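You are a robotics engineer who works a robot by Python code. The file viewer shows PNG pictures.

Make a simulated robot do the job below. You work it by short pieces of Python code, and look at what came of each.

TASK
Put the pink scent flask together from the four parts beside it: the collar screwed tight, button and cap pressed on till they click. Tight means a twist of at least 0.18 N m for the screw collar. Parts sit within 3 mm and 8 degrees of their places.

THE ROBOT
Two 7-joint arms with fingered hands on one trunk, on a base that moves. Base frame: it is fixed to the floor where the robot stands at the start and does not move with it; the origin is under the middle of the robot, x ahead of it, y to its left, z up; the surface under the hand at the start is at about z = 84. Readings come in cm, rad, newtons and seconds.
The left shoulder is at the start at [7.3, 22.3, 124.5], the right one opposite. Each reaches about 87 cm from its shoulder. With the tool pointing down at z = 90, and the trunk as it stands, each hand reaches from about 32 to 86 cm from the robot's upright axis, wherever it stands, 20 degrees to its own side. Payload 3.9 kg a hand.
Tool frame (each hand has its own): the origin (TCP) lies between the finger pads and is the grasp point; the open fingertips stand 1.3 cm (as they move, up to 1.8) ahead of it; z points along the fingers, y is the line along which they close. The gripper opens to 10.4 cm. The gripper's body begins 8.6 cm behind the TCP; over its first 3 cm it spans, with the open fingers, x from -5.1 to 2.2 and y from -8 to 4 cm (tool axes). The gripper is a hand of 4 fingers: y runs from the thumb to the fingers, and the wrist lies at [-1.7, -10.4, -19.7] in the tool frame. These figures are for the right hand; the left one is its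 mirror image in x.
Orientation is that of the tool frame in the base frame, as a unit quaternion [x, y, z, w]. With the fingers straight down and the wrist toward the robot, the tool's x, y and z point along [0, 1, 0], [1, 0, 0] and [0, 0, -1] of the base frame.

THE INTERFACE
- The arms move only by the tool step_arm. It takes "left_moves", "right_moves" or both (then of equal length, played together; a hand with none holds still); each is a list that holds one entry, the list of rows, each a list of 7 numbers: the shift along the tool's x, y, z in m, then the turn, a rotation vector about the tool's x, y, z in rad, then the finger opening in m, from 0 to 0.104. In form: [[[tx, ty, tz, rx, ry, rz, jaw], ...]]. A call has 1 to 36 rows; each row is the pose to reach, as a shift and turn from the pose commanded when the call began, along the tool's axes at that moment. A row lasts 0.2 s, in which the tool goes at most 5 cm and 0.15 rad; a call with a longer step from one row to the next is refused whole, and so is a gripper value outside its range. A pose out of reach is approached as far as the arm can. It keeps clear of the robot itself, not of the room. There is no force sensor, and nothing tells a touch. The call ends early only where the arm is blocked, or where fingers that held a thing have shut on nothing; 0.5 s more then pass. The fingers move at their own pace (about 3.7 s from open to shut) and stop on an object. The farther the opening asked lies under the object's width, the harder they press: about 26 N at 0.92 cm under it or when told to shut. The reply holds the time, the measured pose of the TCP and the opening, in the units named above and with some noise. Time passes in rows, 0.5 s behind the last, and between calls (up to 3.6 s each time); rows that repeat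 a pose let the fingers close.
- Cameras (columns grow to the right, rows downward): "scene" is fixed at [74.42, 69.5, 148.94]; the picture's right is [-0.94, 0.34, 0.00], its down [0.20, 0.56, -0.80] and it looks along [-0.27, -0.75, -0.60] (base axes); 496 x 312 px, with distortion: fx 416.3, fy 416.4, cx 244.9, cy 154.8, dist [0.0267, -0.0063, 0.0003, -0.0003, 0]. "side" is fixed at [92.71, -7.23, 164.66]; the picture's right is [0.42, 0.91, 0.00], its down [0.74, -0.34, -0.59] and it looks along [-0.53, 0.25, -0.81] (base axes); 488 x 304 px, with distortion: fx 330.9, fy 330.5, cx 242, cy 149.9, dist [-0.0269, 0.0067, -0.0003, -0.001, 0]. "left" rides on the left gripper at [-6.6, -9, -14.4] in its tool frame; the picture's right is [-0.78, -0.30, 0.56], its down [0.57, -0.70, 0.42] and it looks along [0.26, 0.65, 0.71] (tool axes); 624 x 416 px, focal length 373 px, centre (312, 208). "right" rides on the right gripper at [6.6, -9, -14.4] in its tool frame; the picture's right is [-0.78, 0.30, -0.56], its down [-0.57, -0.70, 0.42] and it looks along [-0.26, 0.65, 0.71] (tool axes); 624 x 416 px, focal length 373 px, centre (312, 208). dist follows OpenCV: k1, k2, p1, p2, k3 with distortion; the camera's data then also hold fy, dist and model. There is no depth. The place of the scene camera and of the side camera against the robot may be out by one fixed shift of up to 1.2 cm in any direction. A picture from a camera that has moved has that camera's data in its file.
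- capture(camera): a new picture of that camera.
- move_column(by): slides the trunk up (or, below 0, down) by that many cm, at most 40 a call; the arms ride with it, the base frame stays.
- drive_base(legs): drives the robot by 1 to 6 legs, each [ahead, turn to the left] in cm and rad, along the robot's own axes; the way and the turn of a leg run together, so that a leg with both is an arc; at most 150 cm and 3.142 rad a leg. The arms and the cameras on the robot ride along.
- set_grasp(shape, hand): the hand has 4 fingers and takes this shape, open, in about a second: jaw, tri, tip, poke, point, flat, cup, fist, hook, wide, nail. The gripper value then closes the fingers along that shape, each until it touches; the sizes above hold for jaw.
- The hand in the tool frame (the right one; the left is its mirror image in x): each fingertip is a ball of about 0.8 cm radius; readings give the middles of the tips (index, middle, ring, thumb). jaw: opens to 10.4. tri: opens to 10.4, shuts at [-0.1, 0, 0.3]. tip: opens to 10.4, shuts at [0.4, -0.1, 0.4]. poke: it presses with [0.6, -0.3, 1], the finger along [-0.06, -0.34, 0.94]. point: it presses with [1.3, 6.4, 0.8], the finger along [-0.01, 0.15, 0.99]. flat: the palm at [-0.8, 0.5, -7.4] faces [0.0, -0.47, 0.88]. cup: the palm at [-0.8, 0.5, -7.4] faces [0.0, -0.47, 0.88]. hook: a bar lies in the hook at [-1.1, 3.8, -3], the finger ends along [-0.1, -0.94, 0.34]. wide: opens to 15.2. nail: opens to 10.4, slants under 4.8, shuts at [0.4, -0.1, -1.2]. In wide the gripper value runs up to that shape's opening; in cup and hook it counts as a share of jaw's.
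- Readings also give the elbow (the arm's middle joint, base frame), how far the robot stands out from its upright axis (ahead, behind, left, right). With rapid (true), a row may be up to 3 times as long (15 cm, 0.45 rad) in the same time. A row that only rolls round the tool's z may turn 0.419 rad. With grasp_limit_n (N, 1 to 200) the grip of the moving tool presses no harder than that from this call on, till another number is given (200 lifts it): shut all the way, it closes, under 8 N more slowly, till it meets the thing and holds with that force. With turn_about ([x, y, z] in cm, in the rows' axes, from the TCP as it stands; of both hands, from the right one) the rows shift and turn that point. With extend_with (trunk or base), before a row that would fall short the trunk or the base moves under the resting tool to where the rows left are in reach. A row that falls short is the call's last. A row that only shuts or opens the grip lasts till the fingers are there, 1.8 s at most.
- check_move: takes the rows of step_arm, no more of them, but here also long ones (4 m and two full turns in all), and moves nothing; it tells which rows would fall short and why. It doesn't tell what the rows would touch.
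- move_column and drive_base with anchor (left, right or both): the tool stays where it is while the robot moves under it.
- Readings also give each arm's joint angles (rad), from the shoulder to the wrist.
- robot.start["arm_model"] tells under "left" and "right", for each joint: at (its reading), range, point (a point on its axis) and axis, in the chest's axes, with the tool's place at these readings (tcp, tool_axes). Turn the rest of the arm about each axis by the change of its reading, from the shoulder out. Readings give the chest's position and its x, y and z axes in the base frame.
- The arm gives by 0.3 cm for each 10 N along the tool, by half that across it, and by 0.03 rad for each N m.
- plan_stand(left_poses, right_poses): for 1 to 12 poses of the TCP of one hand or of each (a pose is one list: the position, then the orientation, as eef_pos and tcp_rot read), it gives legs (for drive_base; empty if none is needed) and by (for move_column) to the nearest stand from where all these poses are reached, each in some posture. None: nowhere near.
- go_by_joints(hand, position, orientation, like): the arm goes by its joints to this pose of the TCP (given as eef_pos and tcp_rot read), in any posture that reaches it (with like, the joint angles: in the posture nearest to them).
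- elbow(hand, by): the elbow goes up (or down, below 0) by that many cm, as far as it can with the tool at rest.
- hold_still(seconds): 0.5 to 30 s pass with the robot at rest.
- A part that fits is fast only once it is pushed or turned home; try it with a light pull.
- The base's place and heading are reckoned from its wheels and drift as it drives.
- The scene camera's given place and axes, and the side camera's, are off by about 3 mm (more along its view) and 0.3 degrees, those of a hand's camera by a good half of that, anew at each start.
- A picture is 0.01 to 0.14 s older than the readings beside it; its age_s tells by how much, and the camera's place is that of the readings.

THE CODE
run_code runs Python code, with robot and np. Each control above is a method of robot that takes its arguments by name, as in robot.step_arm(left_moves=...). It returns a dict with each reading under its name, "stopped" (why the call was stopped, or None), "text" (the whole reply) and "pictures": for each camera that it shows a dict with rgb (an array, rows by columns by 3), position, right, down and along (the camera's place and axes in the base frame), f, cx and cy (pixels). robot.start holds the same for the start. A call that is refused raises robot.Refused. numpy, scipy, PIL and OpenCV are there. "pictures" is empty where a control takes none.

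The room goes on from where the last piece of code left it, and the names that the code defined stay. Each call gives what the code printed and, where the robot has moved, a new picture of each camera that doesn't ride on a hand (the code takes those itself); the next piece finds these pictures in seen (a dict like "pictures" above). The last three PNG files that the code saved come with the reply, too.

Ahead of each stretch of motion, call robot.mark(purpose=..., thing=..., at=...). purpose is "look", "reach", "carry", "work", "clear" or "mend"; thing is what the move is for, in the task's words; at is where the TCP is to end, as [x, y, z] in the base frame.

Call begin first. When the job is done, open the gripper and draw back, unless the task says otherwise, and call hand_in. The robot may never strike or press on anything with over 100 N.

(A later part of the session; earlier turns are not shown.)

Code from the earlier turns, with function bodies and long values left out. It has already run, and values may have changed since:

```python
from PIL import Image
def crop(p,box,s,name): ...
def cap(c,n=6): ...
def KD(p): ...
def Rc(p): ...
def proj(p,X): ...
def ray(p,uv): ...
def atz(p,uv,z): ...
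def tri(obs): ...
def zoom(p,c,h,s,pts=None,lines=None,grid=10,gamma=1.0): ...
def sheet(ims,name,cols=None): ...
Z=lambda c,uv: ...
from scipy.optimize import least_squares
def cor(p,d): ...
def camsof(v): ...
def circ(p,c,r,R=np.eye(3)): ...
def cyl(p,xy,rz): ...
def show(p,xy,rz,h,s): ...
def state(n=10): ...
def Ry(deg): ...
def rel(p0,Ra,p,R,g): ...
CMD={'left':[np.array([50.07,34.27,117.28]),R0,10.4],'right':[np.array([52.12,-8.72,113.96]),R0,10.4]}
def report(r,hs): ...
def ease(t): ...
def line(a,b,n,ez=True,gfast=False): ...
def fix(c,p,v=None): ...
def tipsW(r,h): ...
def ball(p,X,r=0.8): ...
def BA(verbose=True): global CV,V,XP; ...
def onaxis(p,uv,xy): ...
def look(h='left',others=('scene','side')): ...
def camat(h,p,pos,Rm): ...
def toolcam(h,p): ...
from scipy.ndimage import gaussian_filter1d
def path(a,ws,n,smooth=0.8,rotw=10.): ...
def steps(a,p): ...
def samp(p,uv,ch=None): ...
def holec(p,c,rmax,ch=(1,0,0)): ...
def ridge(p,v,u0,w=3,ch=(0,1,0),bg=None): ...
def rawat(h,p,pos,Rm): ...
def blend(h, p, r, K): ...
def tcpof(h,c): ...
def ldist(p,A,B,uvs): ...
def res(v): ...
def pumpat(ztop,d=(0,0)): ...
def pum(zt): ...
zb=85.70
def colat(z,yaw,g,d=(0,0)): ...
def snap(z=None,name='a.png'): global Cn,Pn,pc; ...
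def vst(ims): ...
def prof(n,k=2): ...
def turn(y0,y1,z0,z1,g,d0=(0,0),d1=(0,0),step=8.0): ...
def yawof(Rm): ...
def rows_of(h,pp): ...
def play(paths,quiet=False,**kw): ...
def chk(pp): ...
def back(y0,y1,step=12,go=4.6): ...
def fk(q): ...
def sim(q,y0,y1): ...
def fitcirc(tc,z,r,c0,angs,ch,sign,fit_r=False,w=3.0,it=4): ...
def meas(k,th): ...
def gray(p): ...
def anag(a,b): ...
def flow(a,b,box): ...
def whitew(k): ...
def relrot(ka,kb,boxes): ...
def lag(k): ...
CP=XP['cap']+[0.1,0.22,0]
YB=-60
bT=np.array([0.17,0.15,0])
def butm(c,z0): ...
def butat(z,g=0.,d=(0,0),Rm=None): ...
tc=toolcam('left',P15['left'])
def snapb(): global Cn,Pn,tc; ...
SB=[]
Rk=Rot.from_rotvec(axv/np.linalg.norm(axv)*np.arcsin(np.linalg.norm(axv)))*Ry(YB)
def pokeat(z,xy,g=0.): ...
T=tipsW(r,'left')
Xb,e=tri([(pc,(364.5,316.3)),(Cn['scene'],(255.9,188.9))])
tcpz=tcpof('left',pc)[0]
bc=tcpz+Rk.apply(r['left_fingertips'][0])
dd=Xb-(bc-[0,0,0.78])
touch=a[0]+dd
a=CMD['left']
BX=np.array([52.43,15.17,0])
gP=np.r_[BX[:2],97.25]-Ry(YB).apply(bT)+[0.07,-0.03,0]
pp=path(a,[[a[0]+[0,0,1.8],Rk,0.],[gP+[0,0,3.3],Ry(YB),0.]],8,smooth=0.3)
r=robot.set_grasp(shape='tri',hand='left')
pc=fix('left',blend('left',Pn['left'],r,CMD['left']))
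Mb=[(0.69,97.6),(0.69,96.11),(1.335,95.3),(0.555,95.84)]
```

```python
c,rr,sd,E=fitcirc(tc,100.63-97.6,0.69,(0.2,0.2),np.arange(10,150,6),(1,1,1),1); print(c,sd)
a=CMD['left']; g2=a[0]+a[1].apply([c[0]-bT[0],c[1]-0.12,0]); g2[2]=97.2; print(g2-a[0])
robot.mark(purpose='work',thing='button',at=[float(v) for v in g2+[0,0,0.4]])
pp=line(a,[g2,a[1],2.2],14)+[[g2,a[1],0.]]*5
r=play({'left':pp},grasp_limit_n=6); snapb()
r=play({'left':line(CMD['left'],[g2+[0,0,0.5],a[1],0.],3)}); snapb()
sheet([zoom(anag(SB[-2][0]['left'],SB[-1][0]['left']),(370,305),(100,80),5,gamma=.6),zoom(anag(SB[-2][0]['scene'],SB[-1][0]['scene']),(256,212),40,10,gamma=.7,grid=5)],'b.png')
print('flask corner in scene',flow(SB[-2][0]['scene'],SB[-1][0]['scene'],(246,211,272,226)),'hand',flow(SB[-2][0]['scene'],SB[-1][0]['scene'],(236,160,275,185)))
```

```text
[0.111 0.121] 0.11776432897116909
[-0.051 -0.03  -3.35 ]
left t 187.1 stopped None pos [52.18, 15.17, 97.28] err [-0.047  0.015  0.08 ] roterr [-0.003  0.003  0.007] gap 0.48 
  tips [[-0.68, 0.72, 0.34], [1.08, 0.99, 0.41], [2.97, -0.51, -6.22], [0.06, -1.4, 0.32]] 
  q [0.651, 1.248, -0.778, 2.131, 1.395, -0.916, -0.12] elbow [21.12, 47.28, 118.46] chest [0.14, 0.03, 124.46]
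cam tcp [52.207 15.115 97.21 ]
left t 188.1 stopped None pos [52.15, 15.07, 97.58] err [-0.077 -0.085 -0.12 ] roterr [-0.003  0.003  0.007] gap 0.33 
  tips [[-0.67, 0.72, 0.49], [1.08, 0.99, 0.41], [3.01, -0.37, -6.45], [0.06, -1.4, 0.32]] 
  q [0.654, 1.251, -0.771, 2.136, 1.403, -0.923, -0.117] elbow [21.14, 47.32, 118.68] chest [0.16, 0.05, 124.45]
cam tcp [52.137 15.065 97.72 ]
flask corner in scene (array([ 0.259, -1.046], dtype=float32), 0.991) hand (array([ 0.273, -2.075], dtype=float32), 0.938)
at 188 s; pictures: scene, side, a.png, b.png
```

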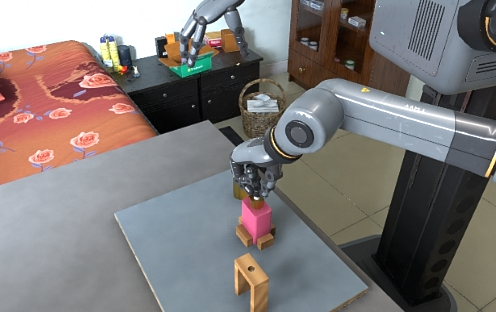

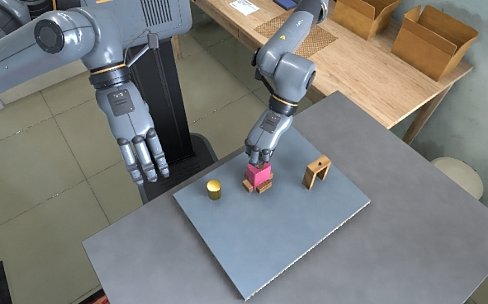

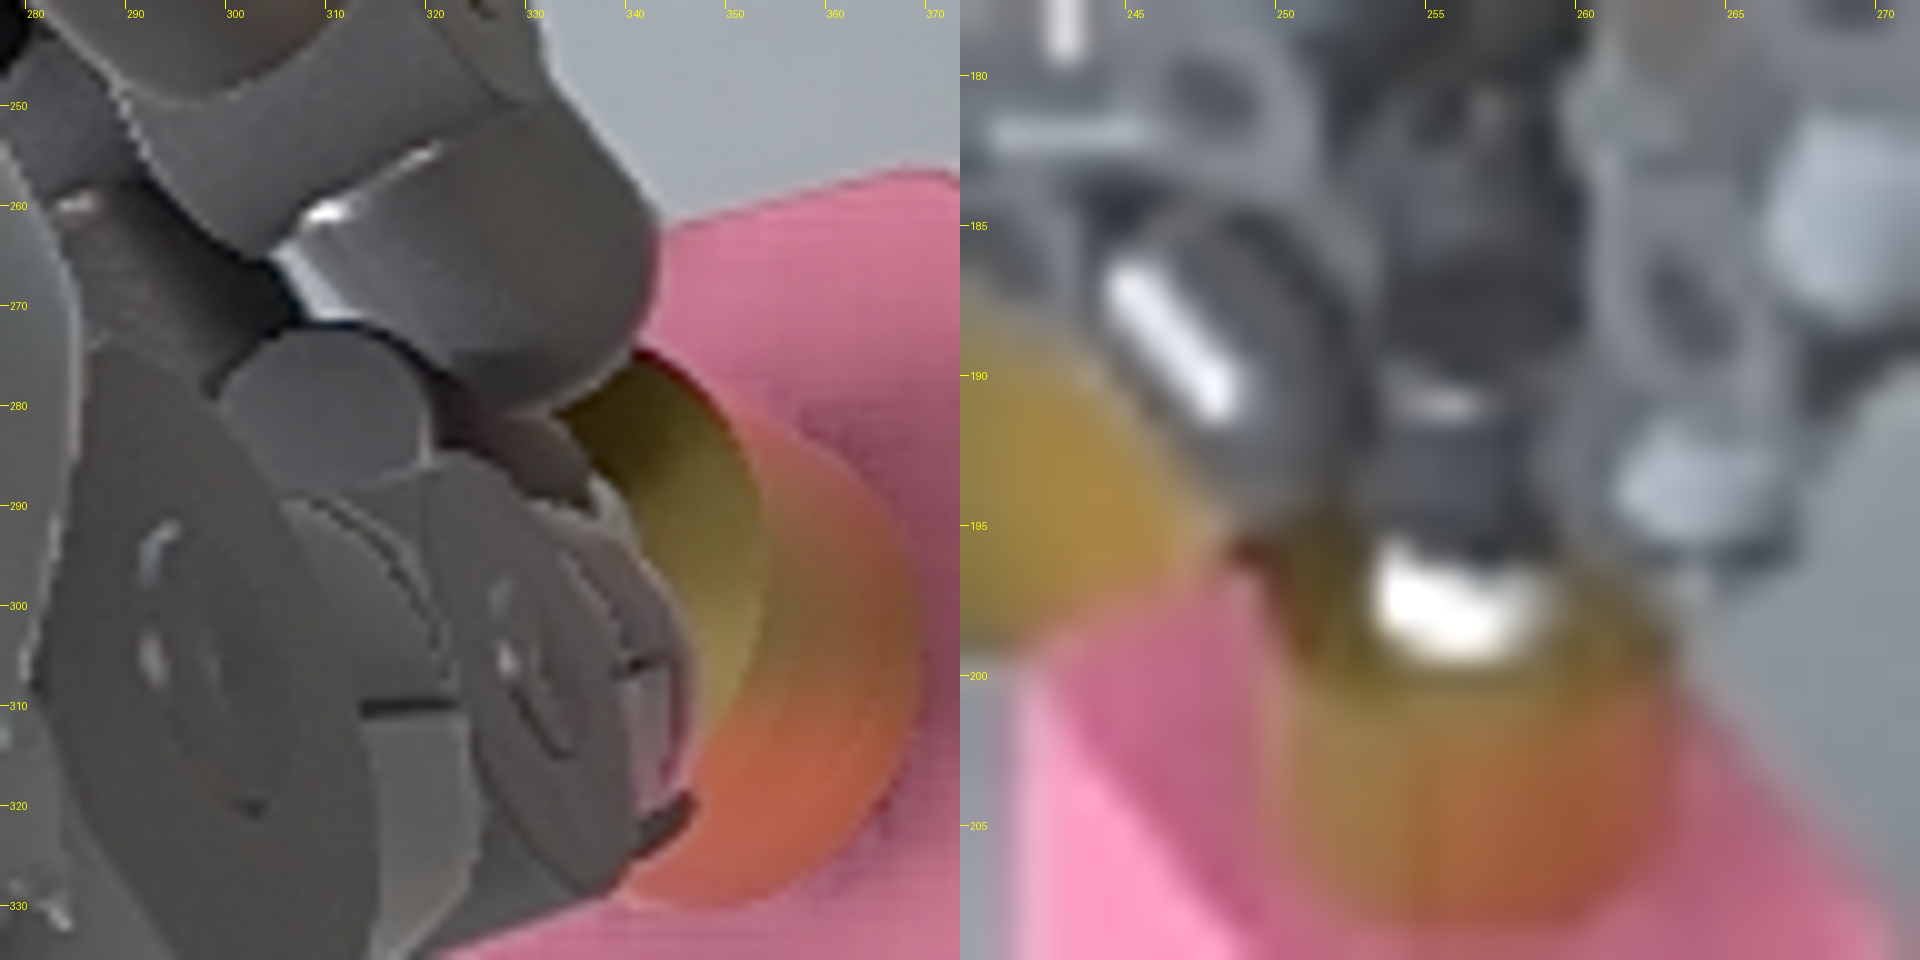

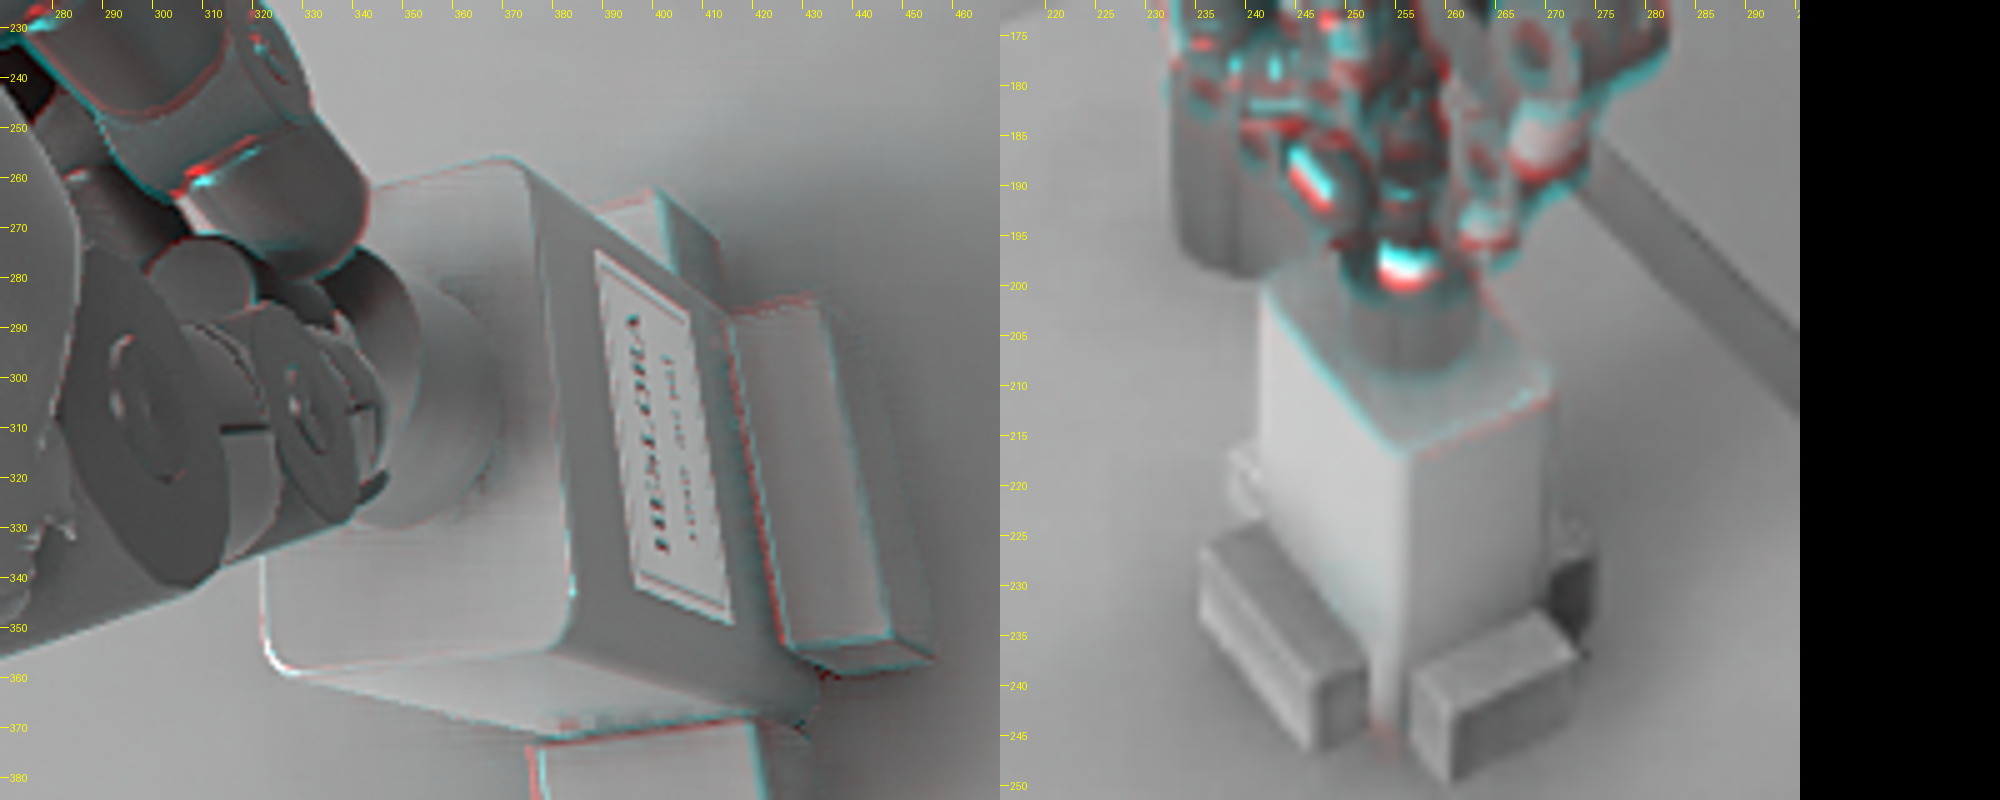

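```python
a=CMD['left']; YK=-40; kT=np.array([0.1,0.1,0])
robot.mark(purpose='clear',thing='button',at=[float(v) for v in g2+[0,0,3.2]])
r=play({'left':line(a,[g2,a[1],0.],3)+[[g2,a[1],4.0]]*2})
gK=np.array([CP[0],CP[1],89.95])-Ry(YK).apply(kT)
robot.mark(purpose='reach',thing='cap',at=[float(v) for v in gK])
a=CMD['left']
pp=path(a,[[g2+[0,0,3.4],a[1],5.0],[gK+[0,0,10.0],Ry(YK),5.2],[gK+[0,0,3.6],Ry(YK),5.2]],15,smooth=0.8); print(steps(a,pp))
if chk(pp):
    r=play({'left':pp})
    P17,C17=look(); R17=dict(r); K17=list(CMD['left']); pc=fix('left',blend('left',P17['left'],r,K17))
    cp=[(1.73,CP[2]),(1.73,zb)]
    sheet([zoom(pc,(345,295),80,6,lines=cyl(pc,CP,cp),gamma=.8),vst([zoom(C17['side'],(258,161),12,20,lines=cyl(C17['side'],BX,Mb)),zoom(C17['scene'],(256,198),14,17,lines=cyl(C17['scene'],BX,Mb))])],'a.png')
```

```text
left t 190.2 stopped None pos [52.07, 15.18, 97.27] err [-0.157  0.025  0.07 ] roterr [-0.003  0.003  0.007] gap 3.92 
  tips [[-0.87, 2.75, 0.55], [1.01, 2.76, 0.38], [2.98, -0.63, -5.41], [-0.05, -2.91, 0.26]] 
  q [0.649, 1.25, -0.775, 2.133, 1.396, -0.918, -0.12] elbow [20.99, 47.47, 118.61] chest [0.14, 0.05, 124.46]
(np.float64(2.1897601962983333), 0.06301440821265221)
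15 every row is in reach
left t 193.5 stopped None pos [51.0, 3.05, 93.58] err [ 0.006 -0.055  0.03 ] roterr [0.005 0.004 0.001] gap 5.09 
  tips [[-1.0, 3.31, 0.53], [1.12, 3.35, 0.41], [2.98, -0.63, -5.41], [0.0, -3.42, 0.33]] 
  q [0.71, 0.895, -1.042, 2.14, 0.67, -1.07, 0.665] elbow [25.74, 41.1, 111.52] chest [0.15, 0.04, 124.45]
at 194 s; pictures: scene, side, a.png
```

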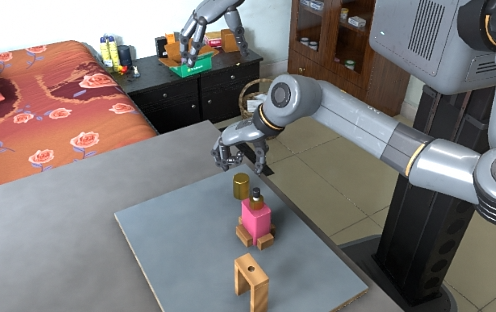

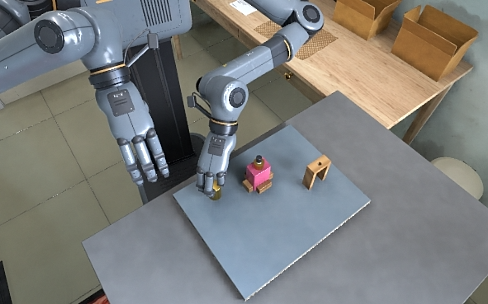

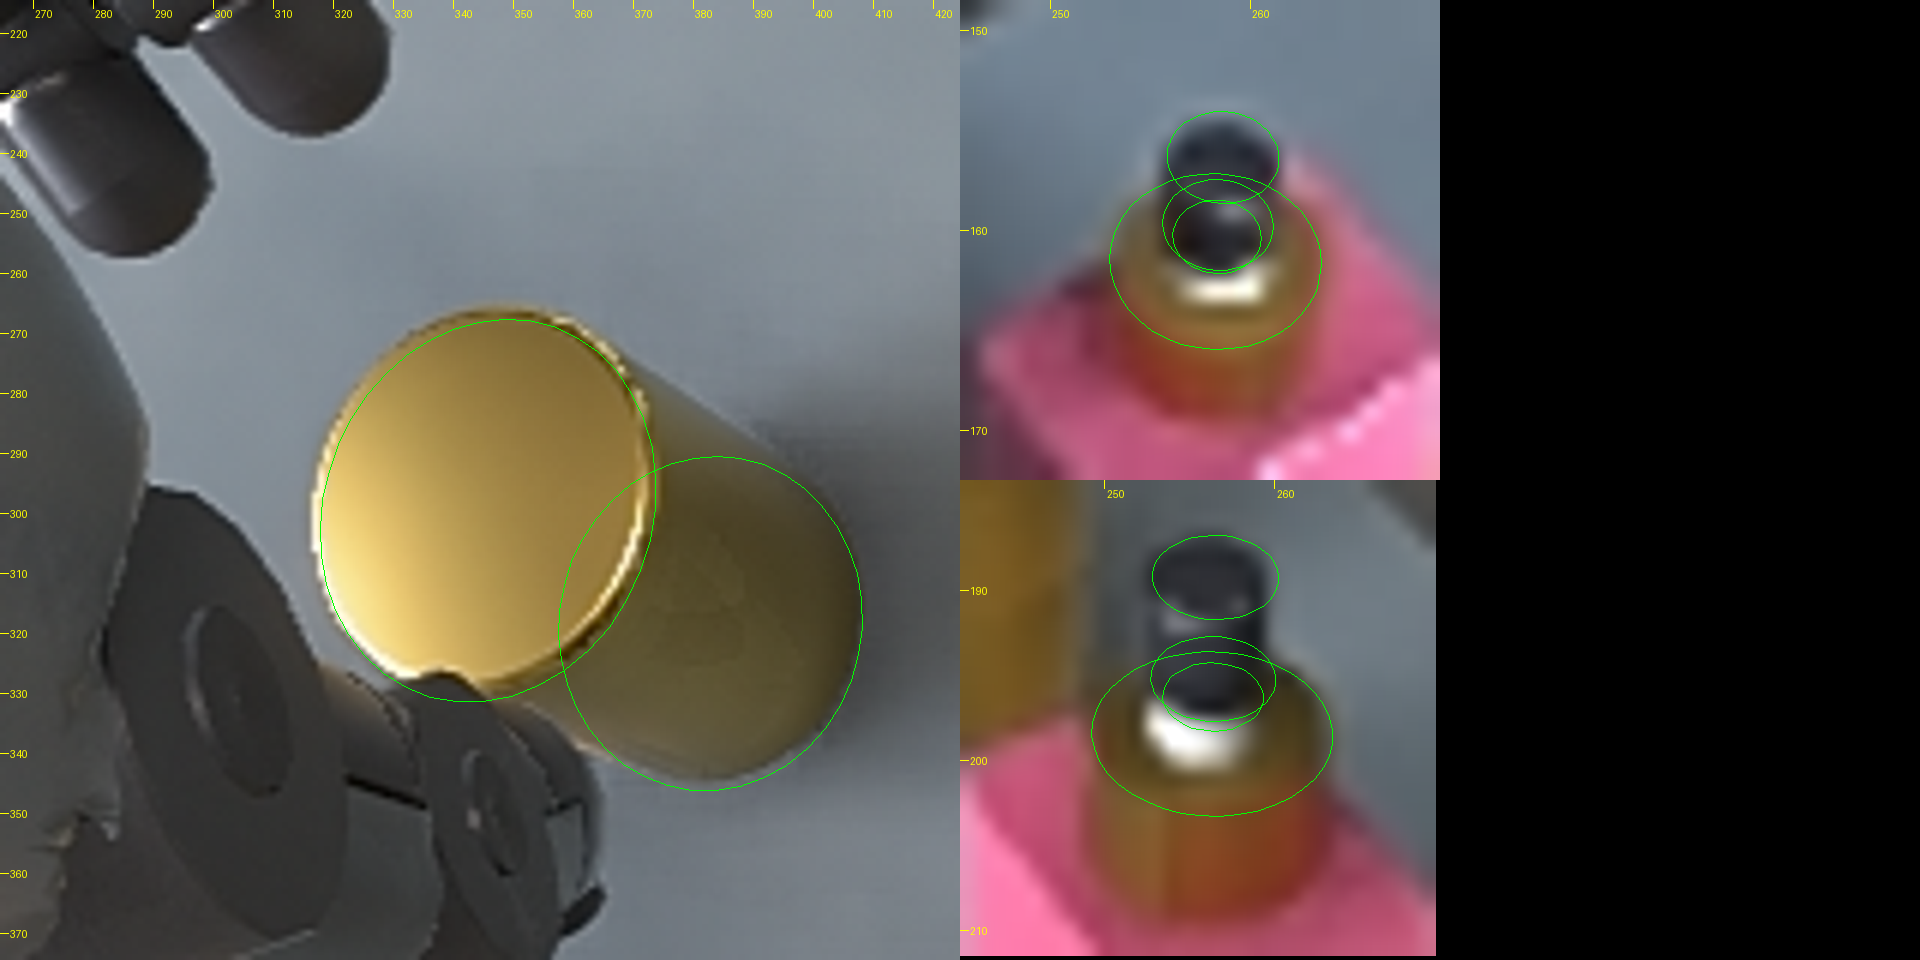

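```python
tc=toolcam('left',P17['left']); zt=tcpof('left',pc)[0][2]; print(zt)
c,rr,sd,E=fitcirc(tc,zt-CP[2]+0.08,1.73,(0.1,0.2),np.arange(-10,165,5),(1,0,-1),-1,fit_r=True); print(c,rr,sd)
c2,rr2,sd,E=fitcirc(tc,zt-zb,1.73,(0.1,0.2),np.arange(160,320,5),(.5,.5,-1),-1,fit_r=True); print(c2,rr2,sd)
ck=(c+c2)/2
a=CMD['left']; gK=a[0]+a[1].apply([ck[0]-kT[0],ck[1]-0.05,0]); gK[2]=89.9
robot.mark(purpose='reach',thing='cap',at=[float(v) for v in gK])
pp=line(a,[gK,a[1],4.6],6)+[[gK,a[1],2.0]]*5
r=play({'left':pp},grasp_limit_n=13)
P18,C18=look(); R18=dict(r); K18=list(CMD['left']); tc=toolcam('left',P18['left']); pc=fix('left',blend('left',P18['left'],r,K18)); zt=tcpof('left',pc)[0][2]; print(zt)
KZ=zt-CP[2]
def capm(c,z0,r=1.75): return [circ(tc,[c[0],c[1],z0+.08],r),circ(tc,[c[0],c[1],z0+4.8],r)]
sheet([zoom(tc,(330,285),72,7,lines=capm((0.1,0.05),KZ),gamma=.7),zoom(C18['scene'],(241,184),24,21,gamma=.8)],'a.png')
```

```text
93.53333333333333
[0.123 0.269] 1.733469103462637 0.29627169206320025
[0.113 0.187] 1.759085116302432 0.08592721347510733
left t 196.8 stopped None pos [51.06, 3.14, 89.93] err [-0.083  0.136  0.03 ] roterr [0.002 0.005 0.001] gap 2.68 
  tips [[-0.9, 2.07, 0.34], [1.08, 2.05, 0.35], [2.99, -0.62, -6.32], [0.0, -2.28, 0.25]] 
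  q [0.667, 0.859, -1.08, 2.072, 0.6, -1.007, 0.654] elbow [25.75, 40.44, 109.99] chest [0.14, 0.04, 124.45]
89.96666666666667
at 197 s; pictures: scene, side
```

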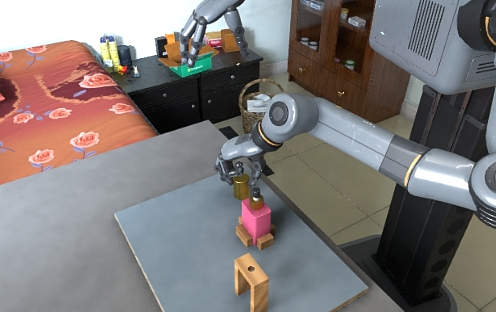

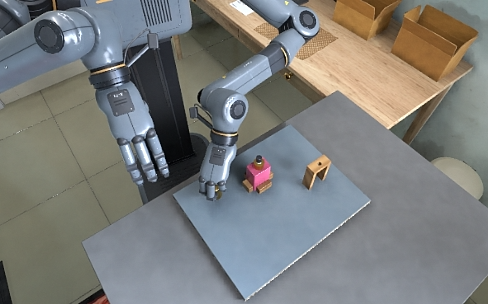

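View /workdir/runs/start0/a.png

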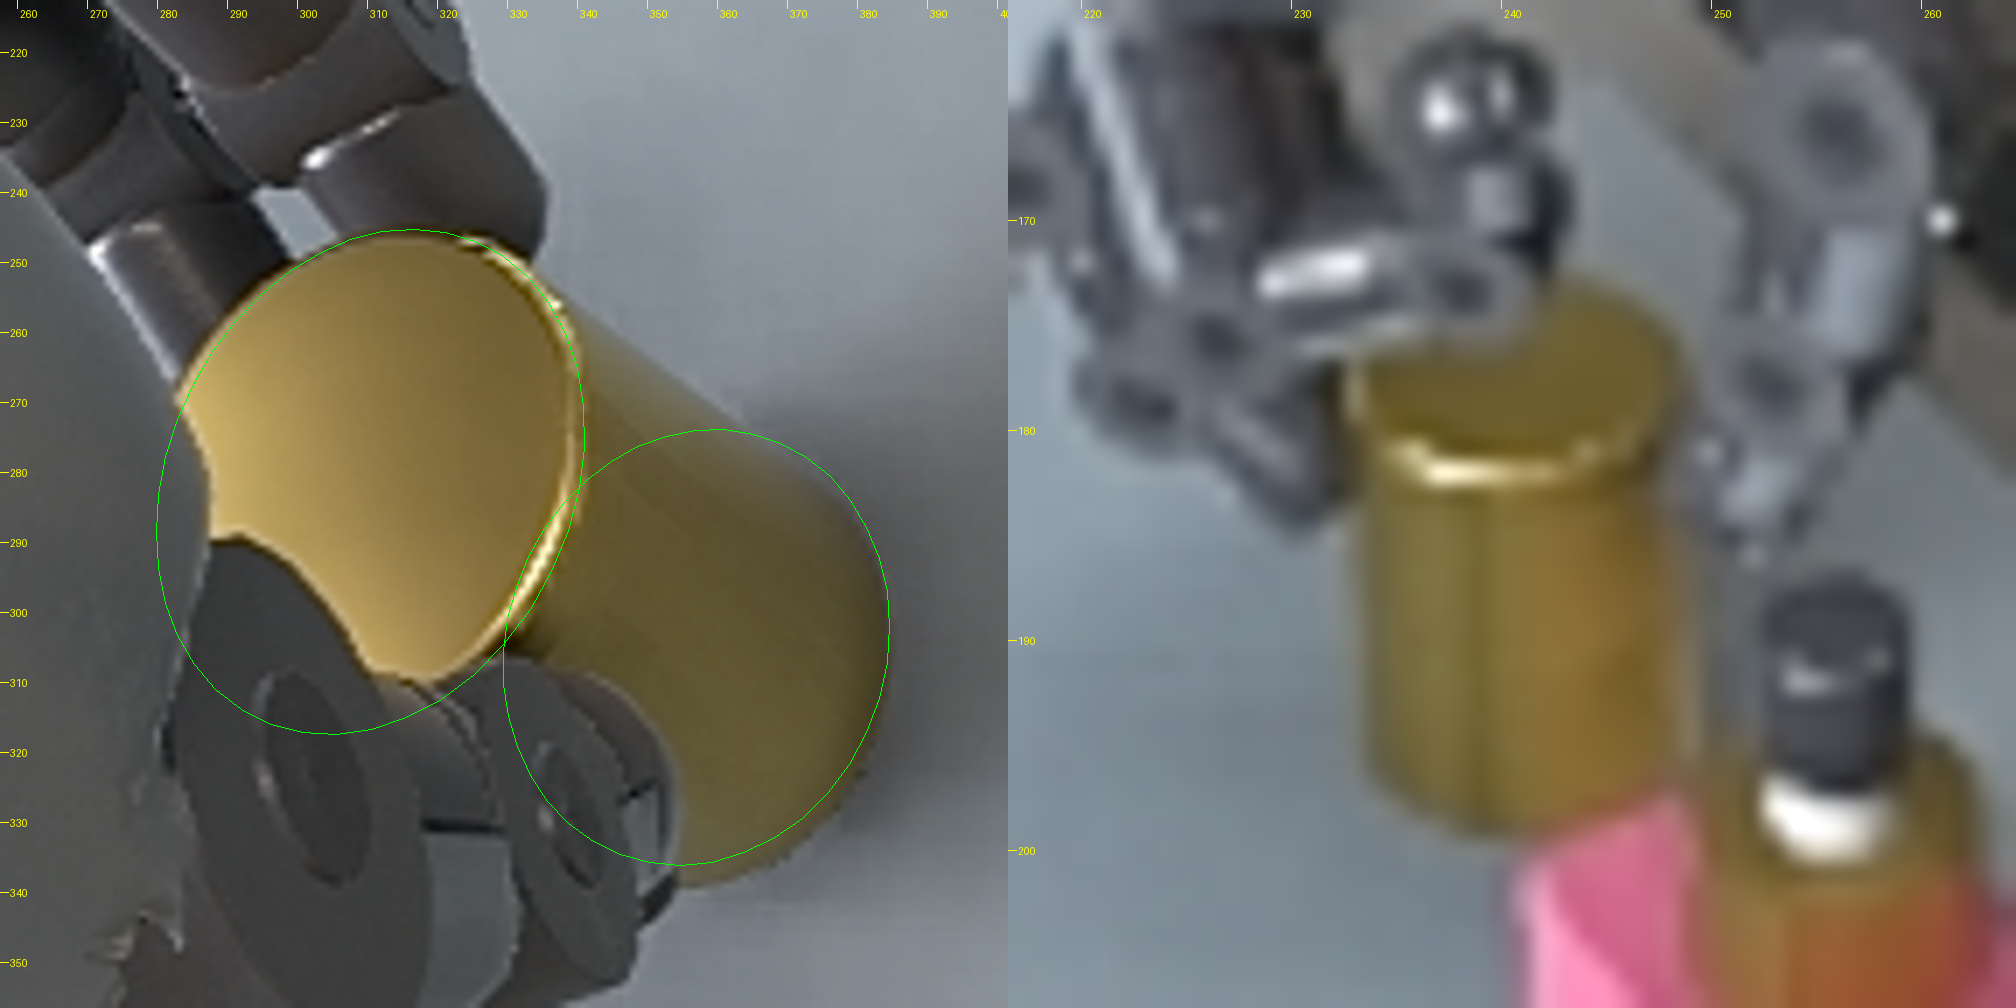

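```python
print(CMD['left'][0], CMD['left'][1].as_quat(), CMD['left'][2])
print(BX, kT, CP, KZ, YK)
```

```text
[51.143  3.004 89.9  ] [0.906 0.423 0.    0.   ] 2.0
[52.43 15.17  0.  ] [0.1 0.1 0. ] [51.135  3.117 90.501] -0.5340442212992258 -40
at 197 s; pictures: none, as the robot has not moved
```

```python
Pn,Cn=look(); tc=toolcam('left',Pn['left'])
Image.fromarray(Pn['left']['rgb'].astype(np.uint8)).resize((1248,832),Image.BICUBIC).save('h.png')
sheet([zoom(Cn['scene'],(250,165),(70,70),6,gamma=.8),zoom(Cn['side'],(245,140),(70,70),6,gamma=.8)],'a.png')
Pcap0=Pn
a=CMD['left']
tgt=np.array([52.50,15.14,103.0])-Ry(-40).apply([0.15,0,0])-np.array([-0.07,0.05,0])
pp=path(a,[[a[0]+[0,0,9],a[1],2.0],[np.array([51.6,7.5,103.6]),a[1],2.0],[tgt,a[1],2.0]],16,smooth=1.2)
print(tgt,steps(a,pp)); print(np.round([p[0] for p in pp],2)); print(chk(pp))
```

```text
[ 52.474  14.975 103.   ] (np.float64(2.137580010475404), 0.0)
[[ 51.14   3.    90.16]
 [ 51.14   3.    90.89]
 [ 51.14   3.    92.03]
 [ 51.14   3.    93.5 ]
 [ 51.14   3.    95.25]
 [ 51.15   3.03  97.19]
 [ 51.19   3.48  99.09]
 [ 51.32   4.76 100.73]
 [ 51.47   6.25 102.25]
 [ 51.65   7.86 103.29]
 [ 51.86   9.68 103.41]
 [ 52.06  11.41 103.29]
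 [ 52.23  12.87 103.17]
 [ 52.36  13.99 103.08]
 [ 52.44  14.72 103.02]
 [ 52.47  14.98 103.  ]]
16 every row is in reach
True
at 197 s; pictures: scene, side, h.png, a.png
```

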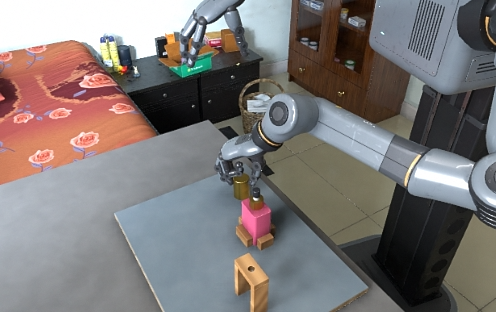

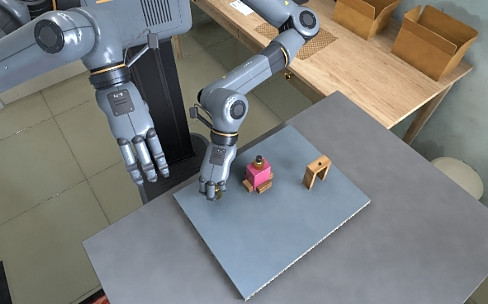

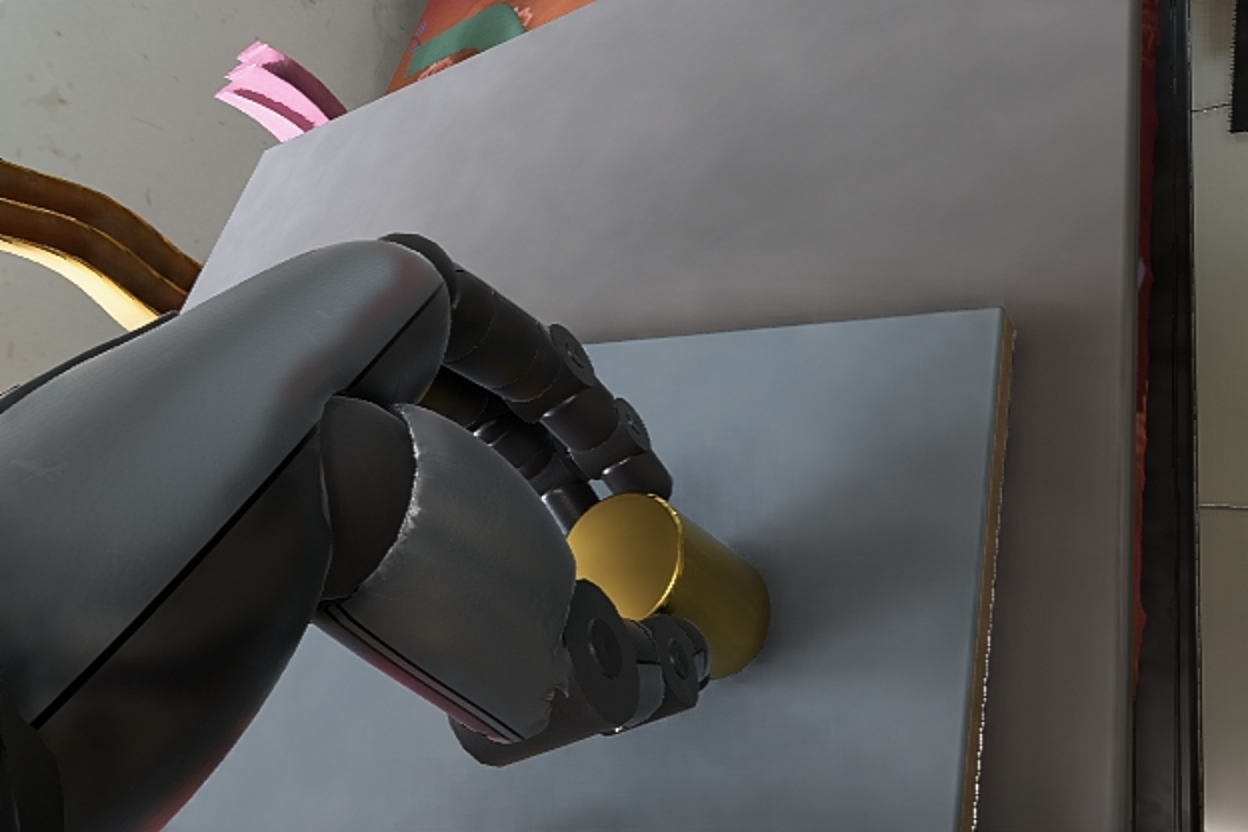

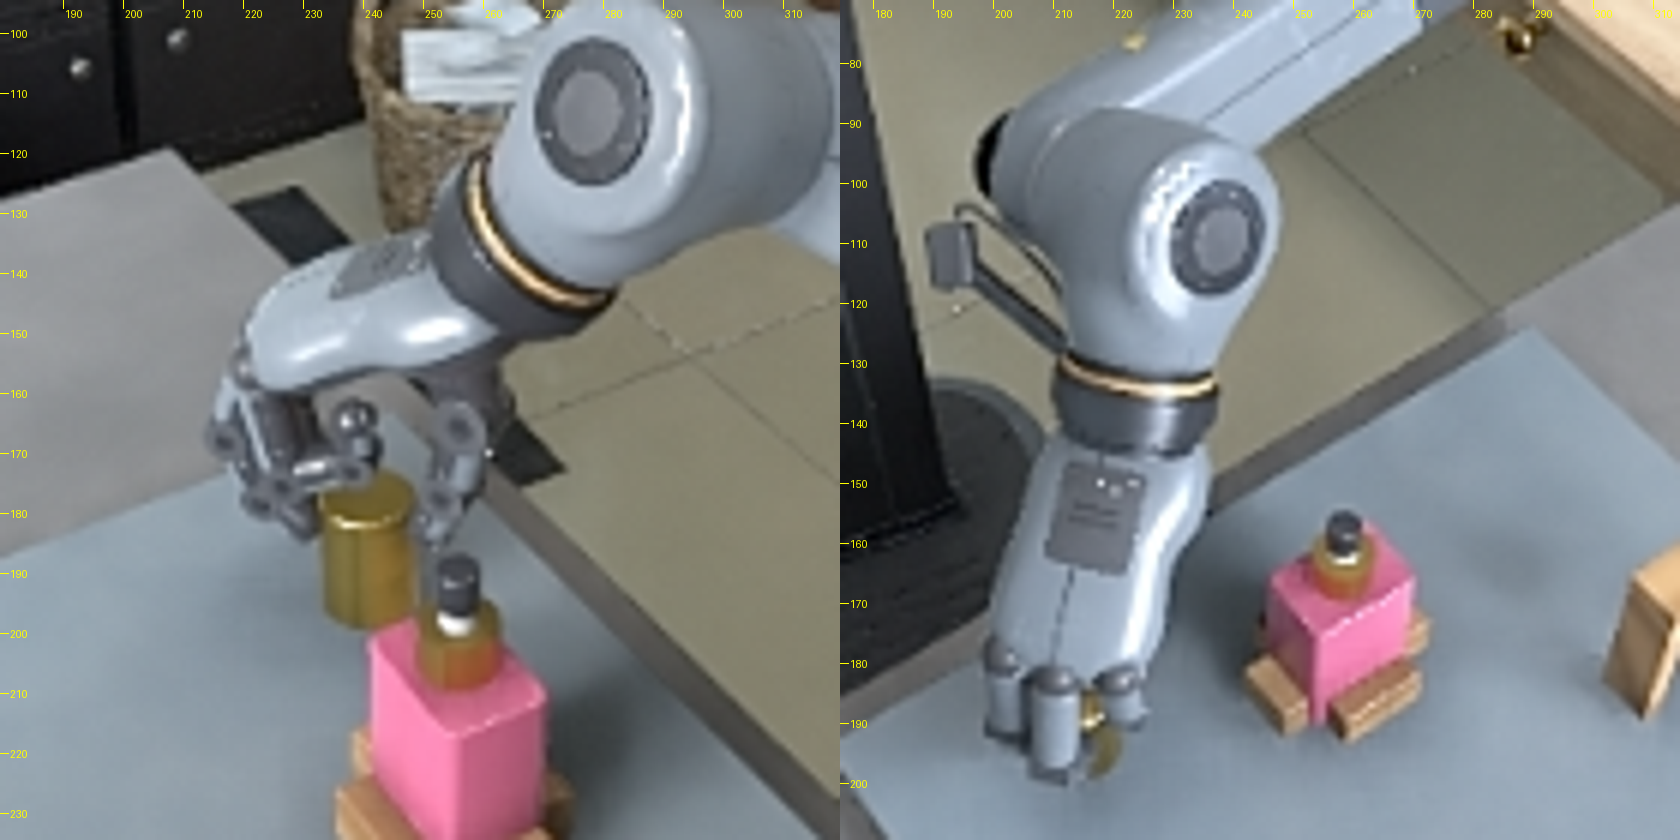

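```python
a=CMD['left']
tgt=np.array([52.474,14.975,102.6])
pp=path(a,[[a[0]+[0,0,9],a[1],2.0],[np.array([51.6,7.5,103.6]),a[1],2.0],[np.array([52.35,13.8,103.4]),a[1],2.0],[tgt,a[1],2.0]],16,smooth=1.0)
print(steps(a,pp))
robot.mark(purpose='carry',thing='cap',at=[float(v) for v in tgt])
r=play({'left':pp},grasp_limit_n=13)
Pn,Cn=look(); tc=toolcam('left',Pn['left'])
hc=fix('left',blend('left',Pn['left'],r,CMD['left']))
ct,rt,e1,E1=fitcirc(tc,KZ+.08,1.75,[0.1,0.05],np.arange(-10,165,5),(1,0,-1),-1)
cb,rb,e2,E2=fitcirc(tc,KZ+4.8,1.75,[0.15,0.0],np.arange(160,320,5),(.5,.5,-1),-1)
print(ct,e1,cb,e2)
sheet([zoom(tc,(345,310),70,7,gamma=.6),zoom(tc,(345,310),70,7,gamma=.6,lines=capm([0.1,0.05],KZ),pts=np.r_[E1,E2])],'a.png')
sheet([zoom(Cn['scene'],(256,190),30,14,gamma=.7,grid=5),zoom(Cn['side'],(258,156),30,14,gamma=.7,grid=5)],'b.png')
```

```text
(np.float64(2.166194967477088), 0.0)
left t 200.3 stopped None pos [52.45, 15.03, 102.77] err [-0.024  0.055  0.17 ] roterr [0.002 0.005 0.001] gap 2.68 
  tips [[-0.9, 2.07, 0.34], [1.08, 2.05, 0.35], [3.06, -0.52, -6.42], [0.0, -2.28, 0.25]] 
  q [0.67, 1.299, -0.728, 2.267, 1.15, -1.012, 0.417] elbow [20.92, 48.12, 120.31] chest [0.14, 0.05, 124.45]
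[0.159 0.088] 0.9146674982423336 [ 0.338 -0.046] 1.1169840352975573
at 200 s; pictures: scene, side, a.png, b.png
```

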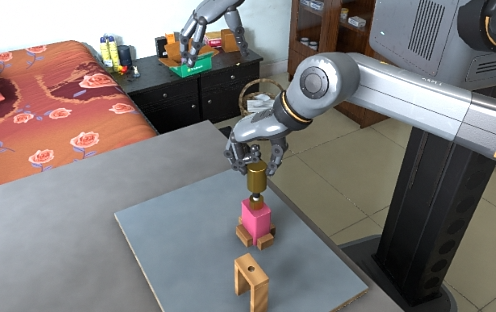

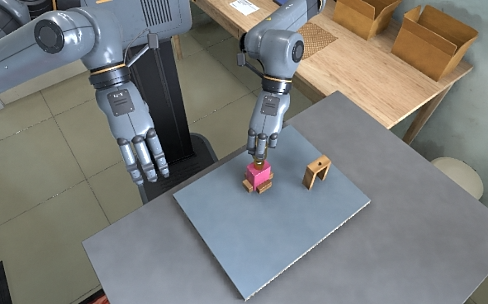

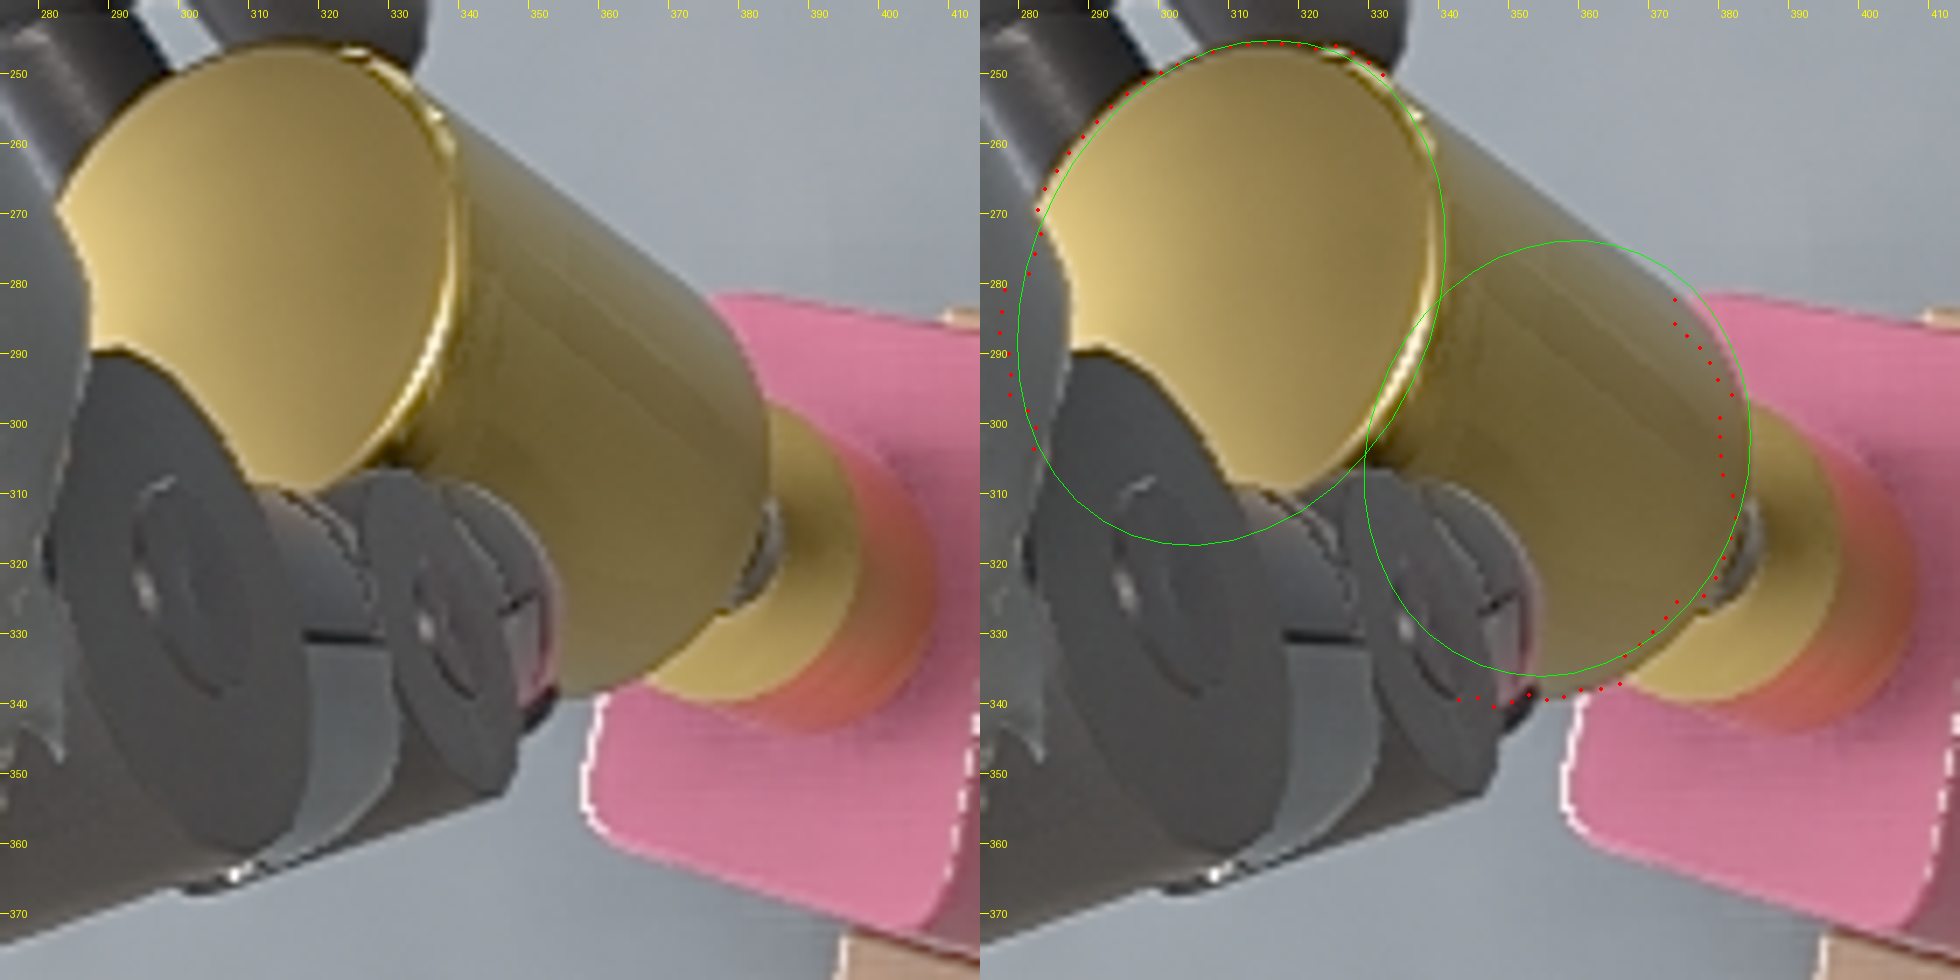

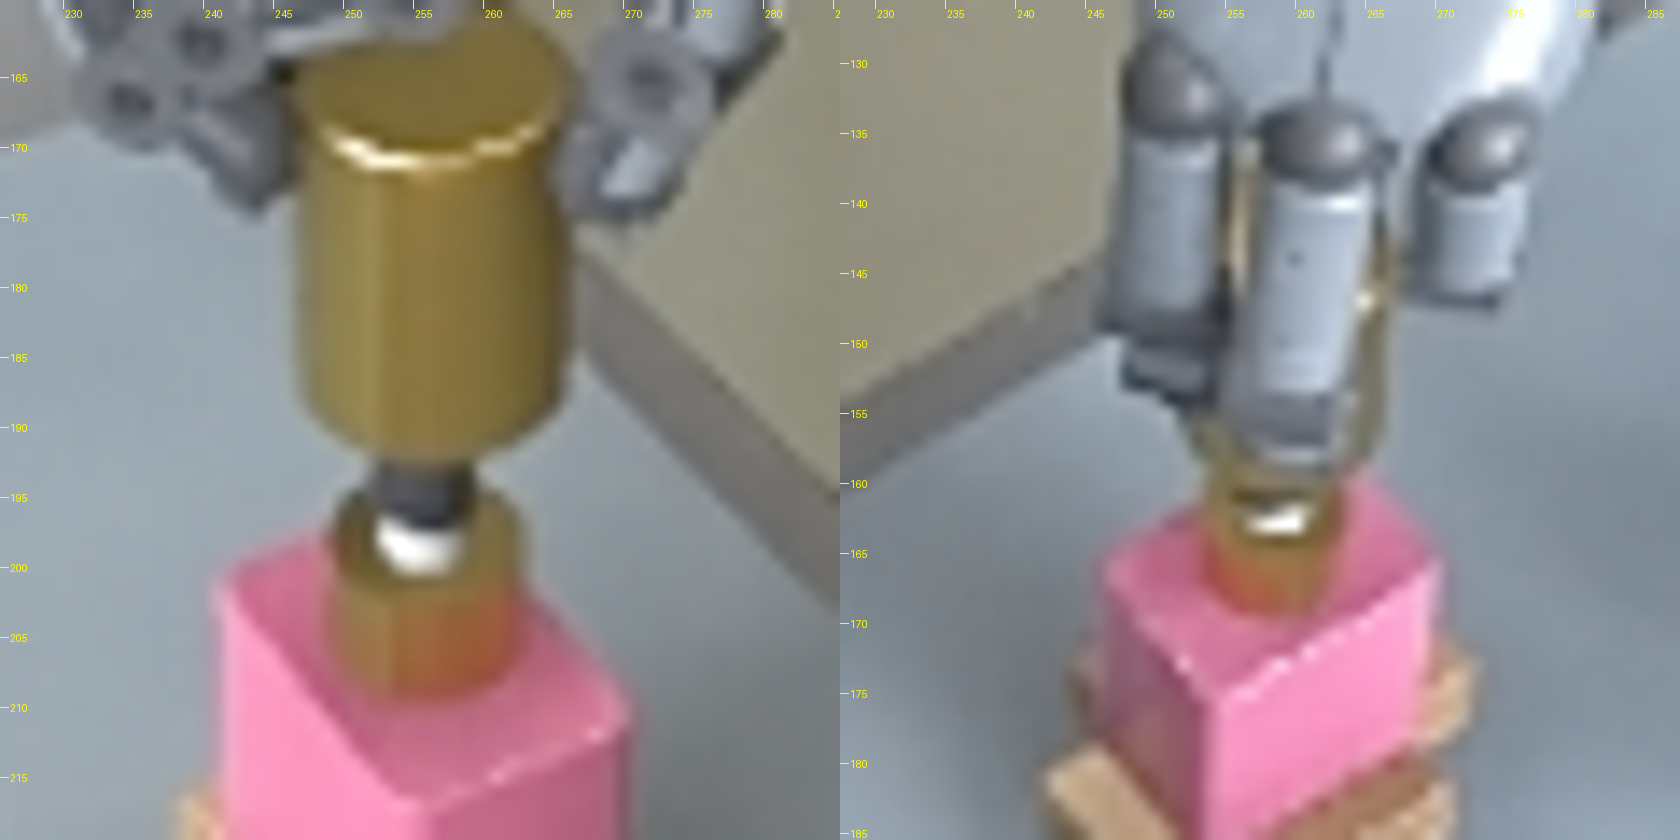

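```python
def edges(p,uv,n,w=2.5):
    s=np.arange(-w-2,w+2,0.05); Q=uv[:,None]+s[None,:,None]*n[:,None]
    G=0
    for ch in np.eye(3):
        G=G+gaussian_filter1d(samp(p,Q,ch),12,order=1,axis=1)**2
    G[:,np.abs(s)>w]=-1
    k=np.argmax(G,1); return uv+s[k][:,None]*n, np.sqrt(G[np.arange(len(k)),k])*20
def frame(ax):
    ax=ax/np.linalg.norm(ax); u=np.array([1.,0,0]); u-=ax*(u@ax); u/=np.linalg.norm(u); v=np.cross(ax,u)
    if v[1]<0: v=-v
    return u,v,ax
def rimpts(p,c,ax,r,angs):
    u,v,ax=frame(ax); a=np.radians(angs)
    f=lambda a:proj(p,c+r*(np.cos(a)[:,None]*u+np.sin(a)[:,None]*v))
    uv=f(a); t=f(a+.01)-uv; n=np.c_[t[:,1],-t[:,0]]; n/=np.linalg.norm(n,axis=1)[:,None]; return uv,n
def sidepts(p,c,ax,r,ss,sg):
    u,v,ax=frame(ax); d=p['position']-c; d=d-ax*(d@ax); L=np.linalg.norm(d); d/=L; e=np.cross(ax,d)
    ca=r/L; o=r*(ca*d+sg*np.sqrt(1-ca*ca)*e); ss=np.array(ss)
    uv=proj(p,c+o+ss[:,None]*ax); t=proj(p,c+o+(ss[:,None]+.01)*ax)-uv; n=np.c_[t[:,1],-t[:,0]]; n/=np.linalg.norm(n,axis=1)[:,None]; return uv,n
def fitm(model,x0,cams,it=4,w0=3.5,prior=None):
    x=np.array(x0,float)
    for k in range(it):
        M=model(x); E=[edges(p,uv,n,w0 if k==0 else 1.5) for p,(uv,n) in zip(cams,M)]
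        def res(x):
            out=[np.sum((uv-e)*n,1)*(g>3) for (uv,_),(e,g),(_,n) in zip(model(x),E,M)]
            if prior: out.append(prior(x))
            return np.concatenate(out)
        o=least_squares(res,x,loss='soft_l1',f_scale=.25); x=o.x
    return x,o,E
def capmodel(x):
    ct=np.array([x[0],x[1],x[4]]); cb=np.array([x[2],x[3],x[4]+x[5]]); ax=(cb-ct)/np.linalg.norm(cb-ct); r=1.75
    return [rimpts(tc,ct+ax*.06,ax,r-.03,np.arange(45,125,4)),rimpts(tc,cb,ax,r,np.r_[np.arange(160,205,4),np.arange(262,305,4)]),sidepts(tc,ct,ax,r,np.arange(.8,4.6,.2),SG)]
for SG in (1,-1): print(SG,capmodel([.1,.05,.2,-.1,KZ,4.8])[2][0][[0,-1]])
SG=-1 if capmodel([.1,.05,.2,-.1,KZ,4.8])[2][0][0,1]<280 else 1
x,o,E=fitm(capmodel,[.13,.05,.25,-.08,KZ,4.8],[tc]*3,w0=2.5,prior=lambda x:np.array([(x[4]-KZ)*8,(x[5]-4.8)*20]))
print(x,np.std(o.fun)); xc=x
zt=102.7-95.3
def colmodel(x):
    c=np.array([x[0],x[1],x[2]]); ax=np.array([0,0,1.])
    return [rimpts(tc,c,ax,1.335,np.arange(150,310,4)),rimpts(tc,c+[0,0,x[3]],ax,1.335,np.arange(190,310,5))]
c0=Ry(-40).inv().apply(np.array([52.48,15.15,95.3])-[52.42,15.03,102.7]); print(c0)
x2,o2,E2=fitm(colmodel,list(c0)+[1.8],[tc]*2,w0=3,prior=lambda x:np.array([(x[2]-zt)*8]))
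print(x2,np.std(o2.fun))
sheet([zoom(tc,(350,300),70,12,gamma=.6,lines=[m[0] for m in capmodel(xc)+colmodel(x2)],pts=np.vstack([e[0] for e in E+E2]))],'a.png')
```

```text
1 [[302.948 319.158]
 [340.377 335.734]]
-1 [[338.27  255.715]
 [370.389 279.492]]
[-0.048 -0.17   0.071 -0.249 -0.915  4.801] 0.5635430248996953
[ 0.13  -0.031  7.4  ]
[0.246 0.034 7.373 1.812] 0.3193711548178496
at 200 s; pictures: a.png
```

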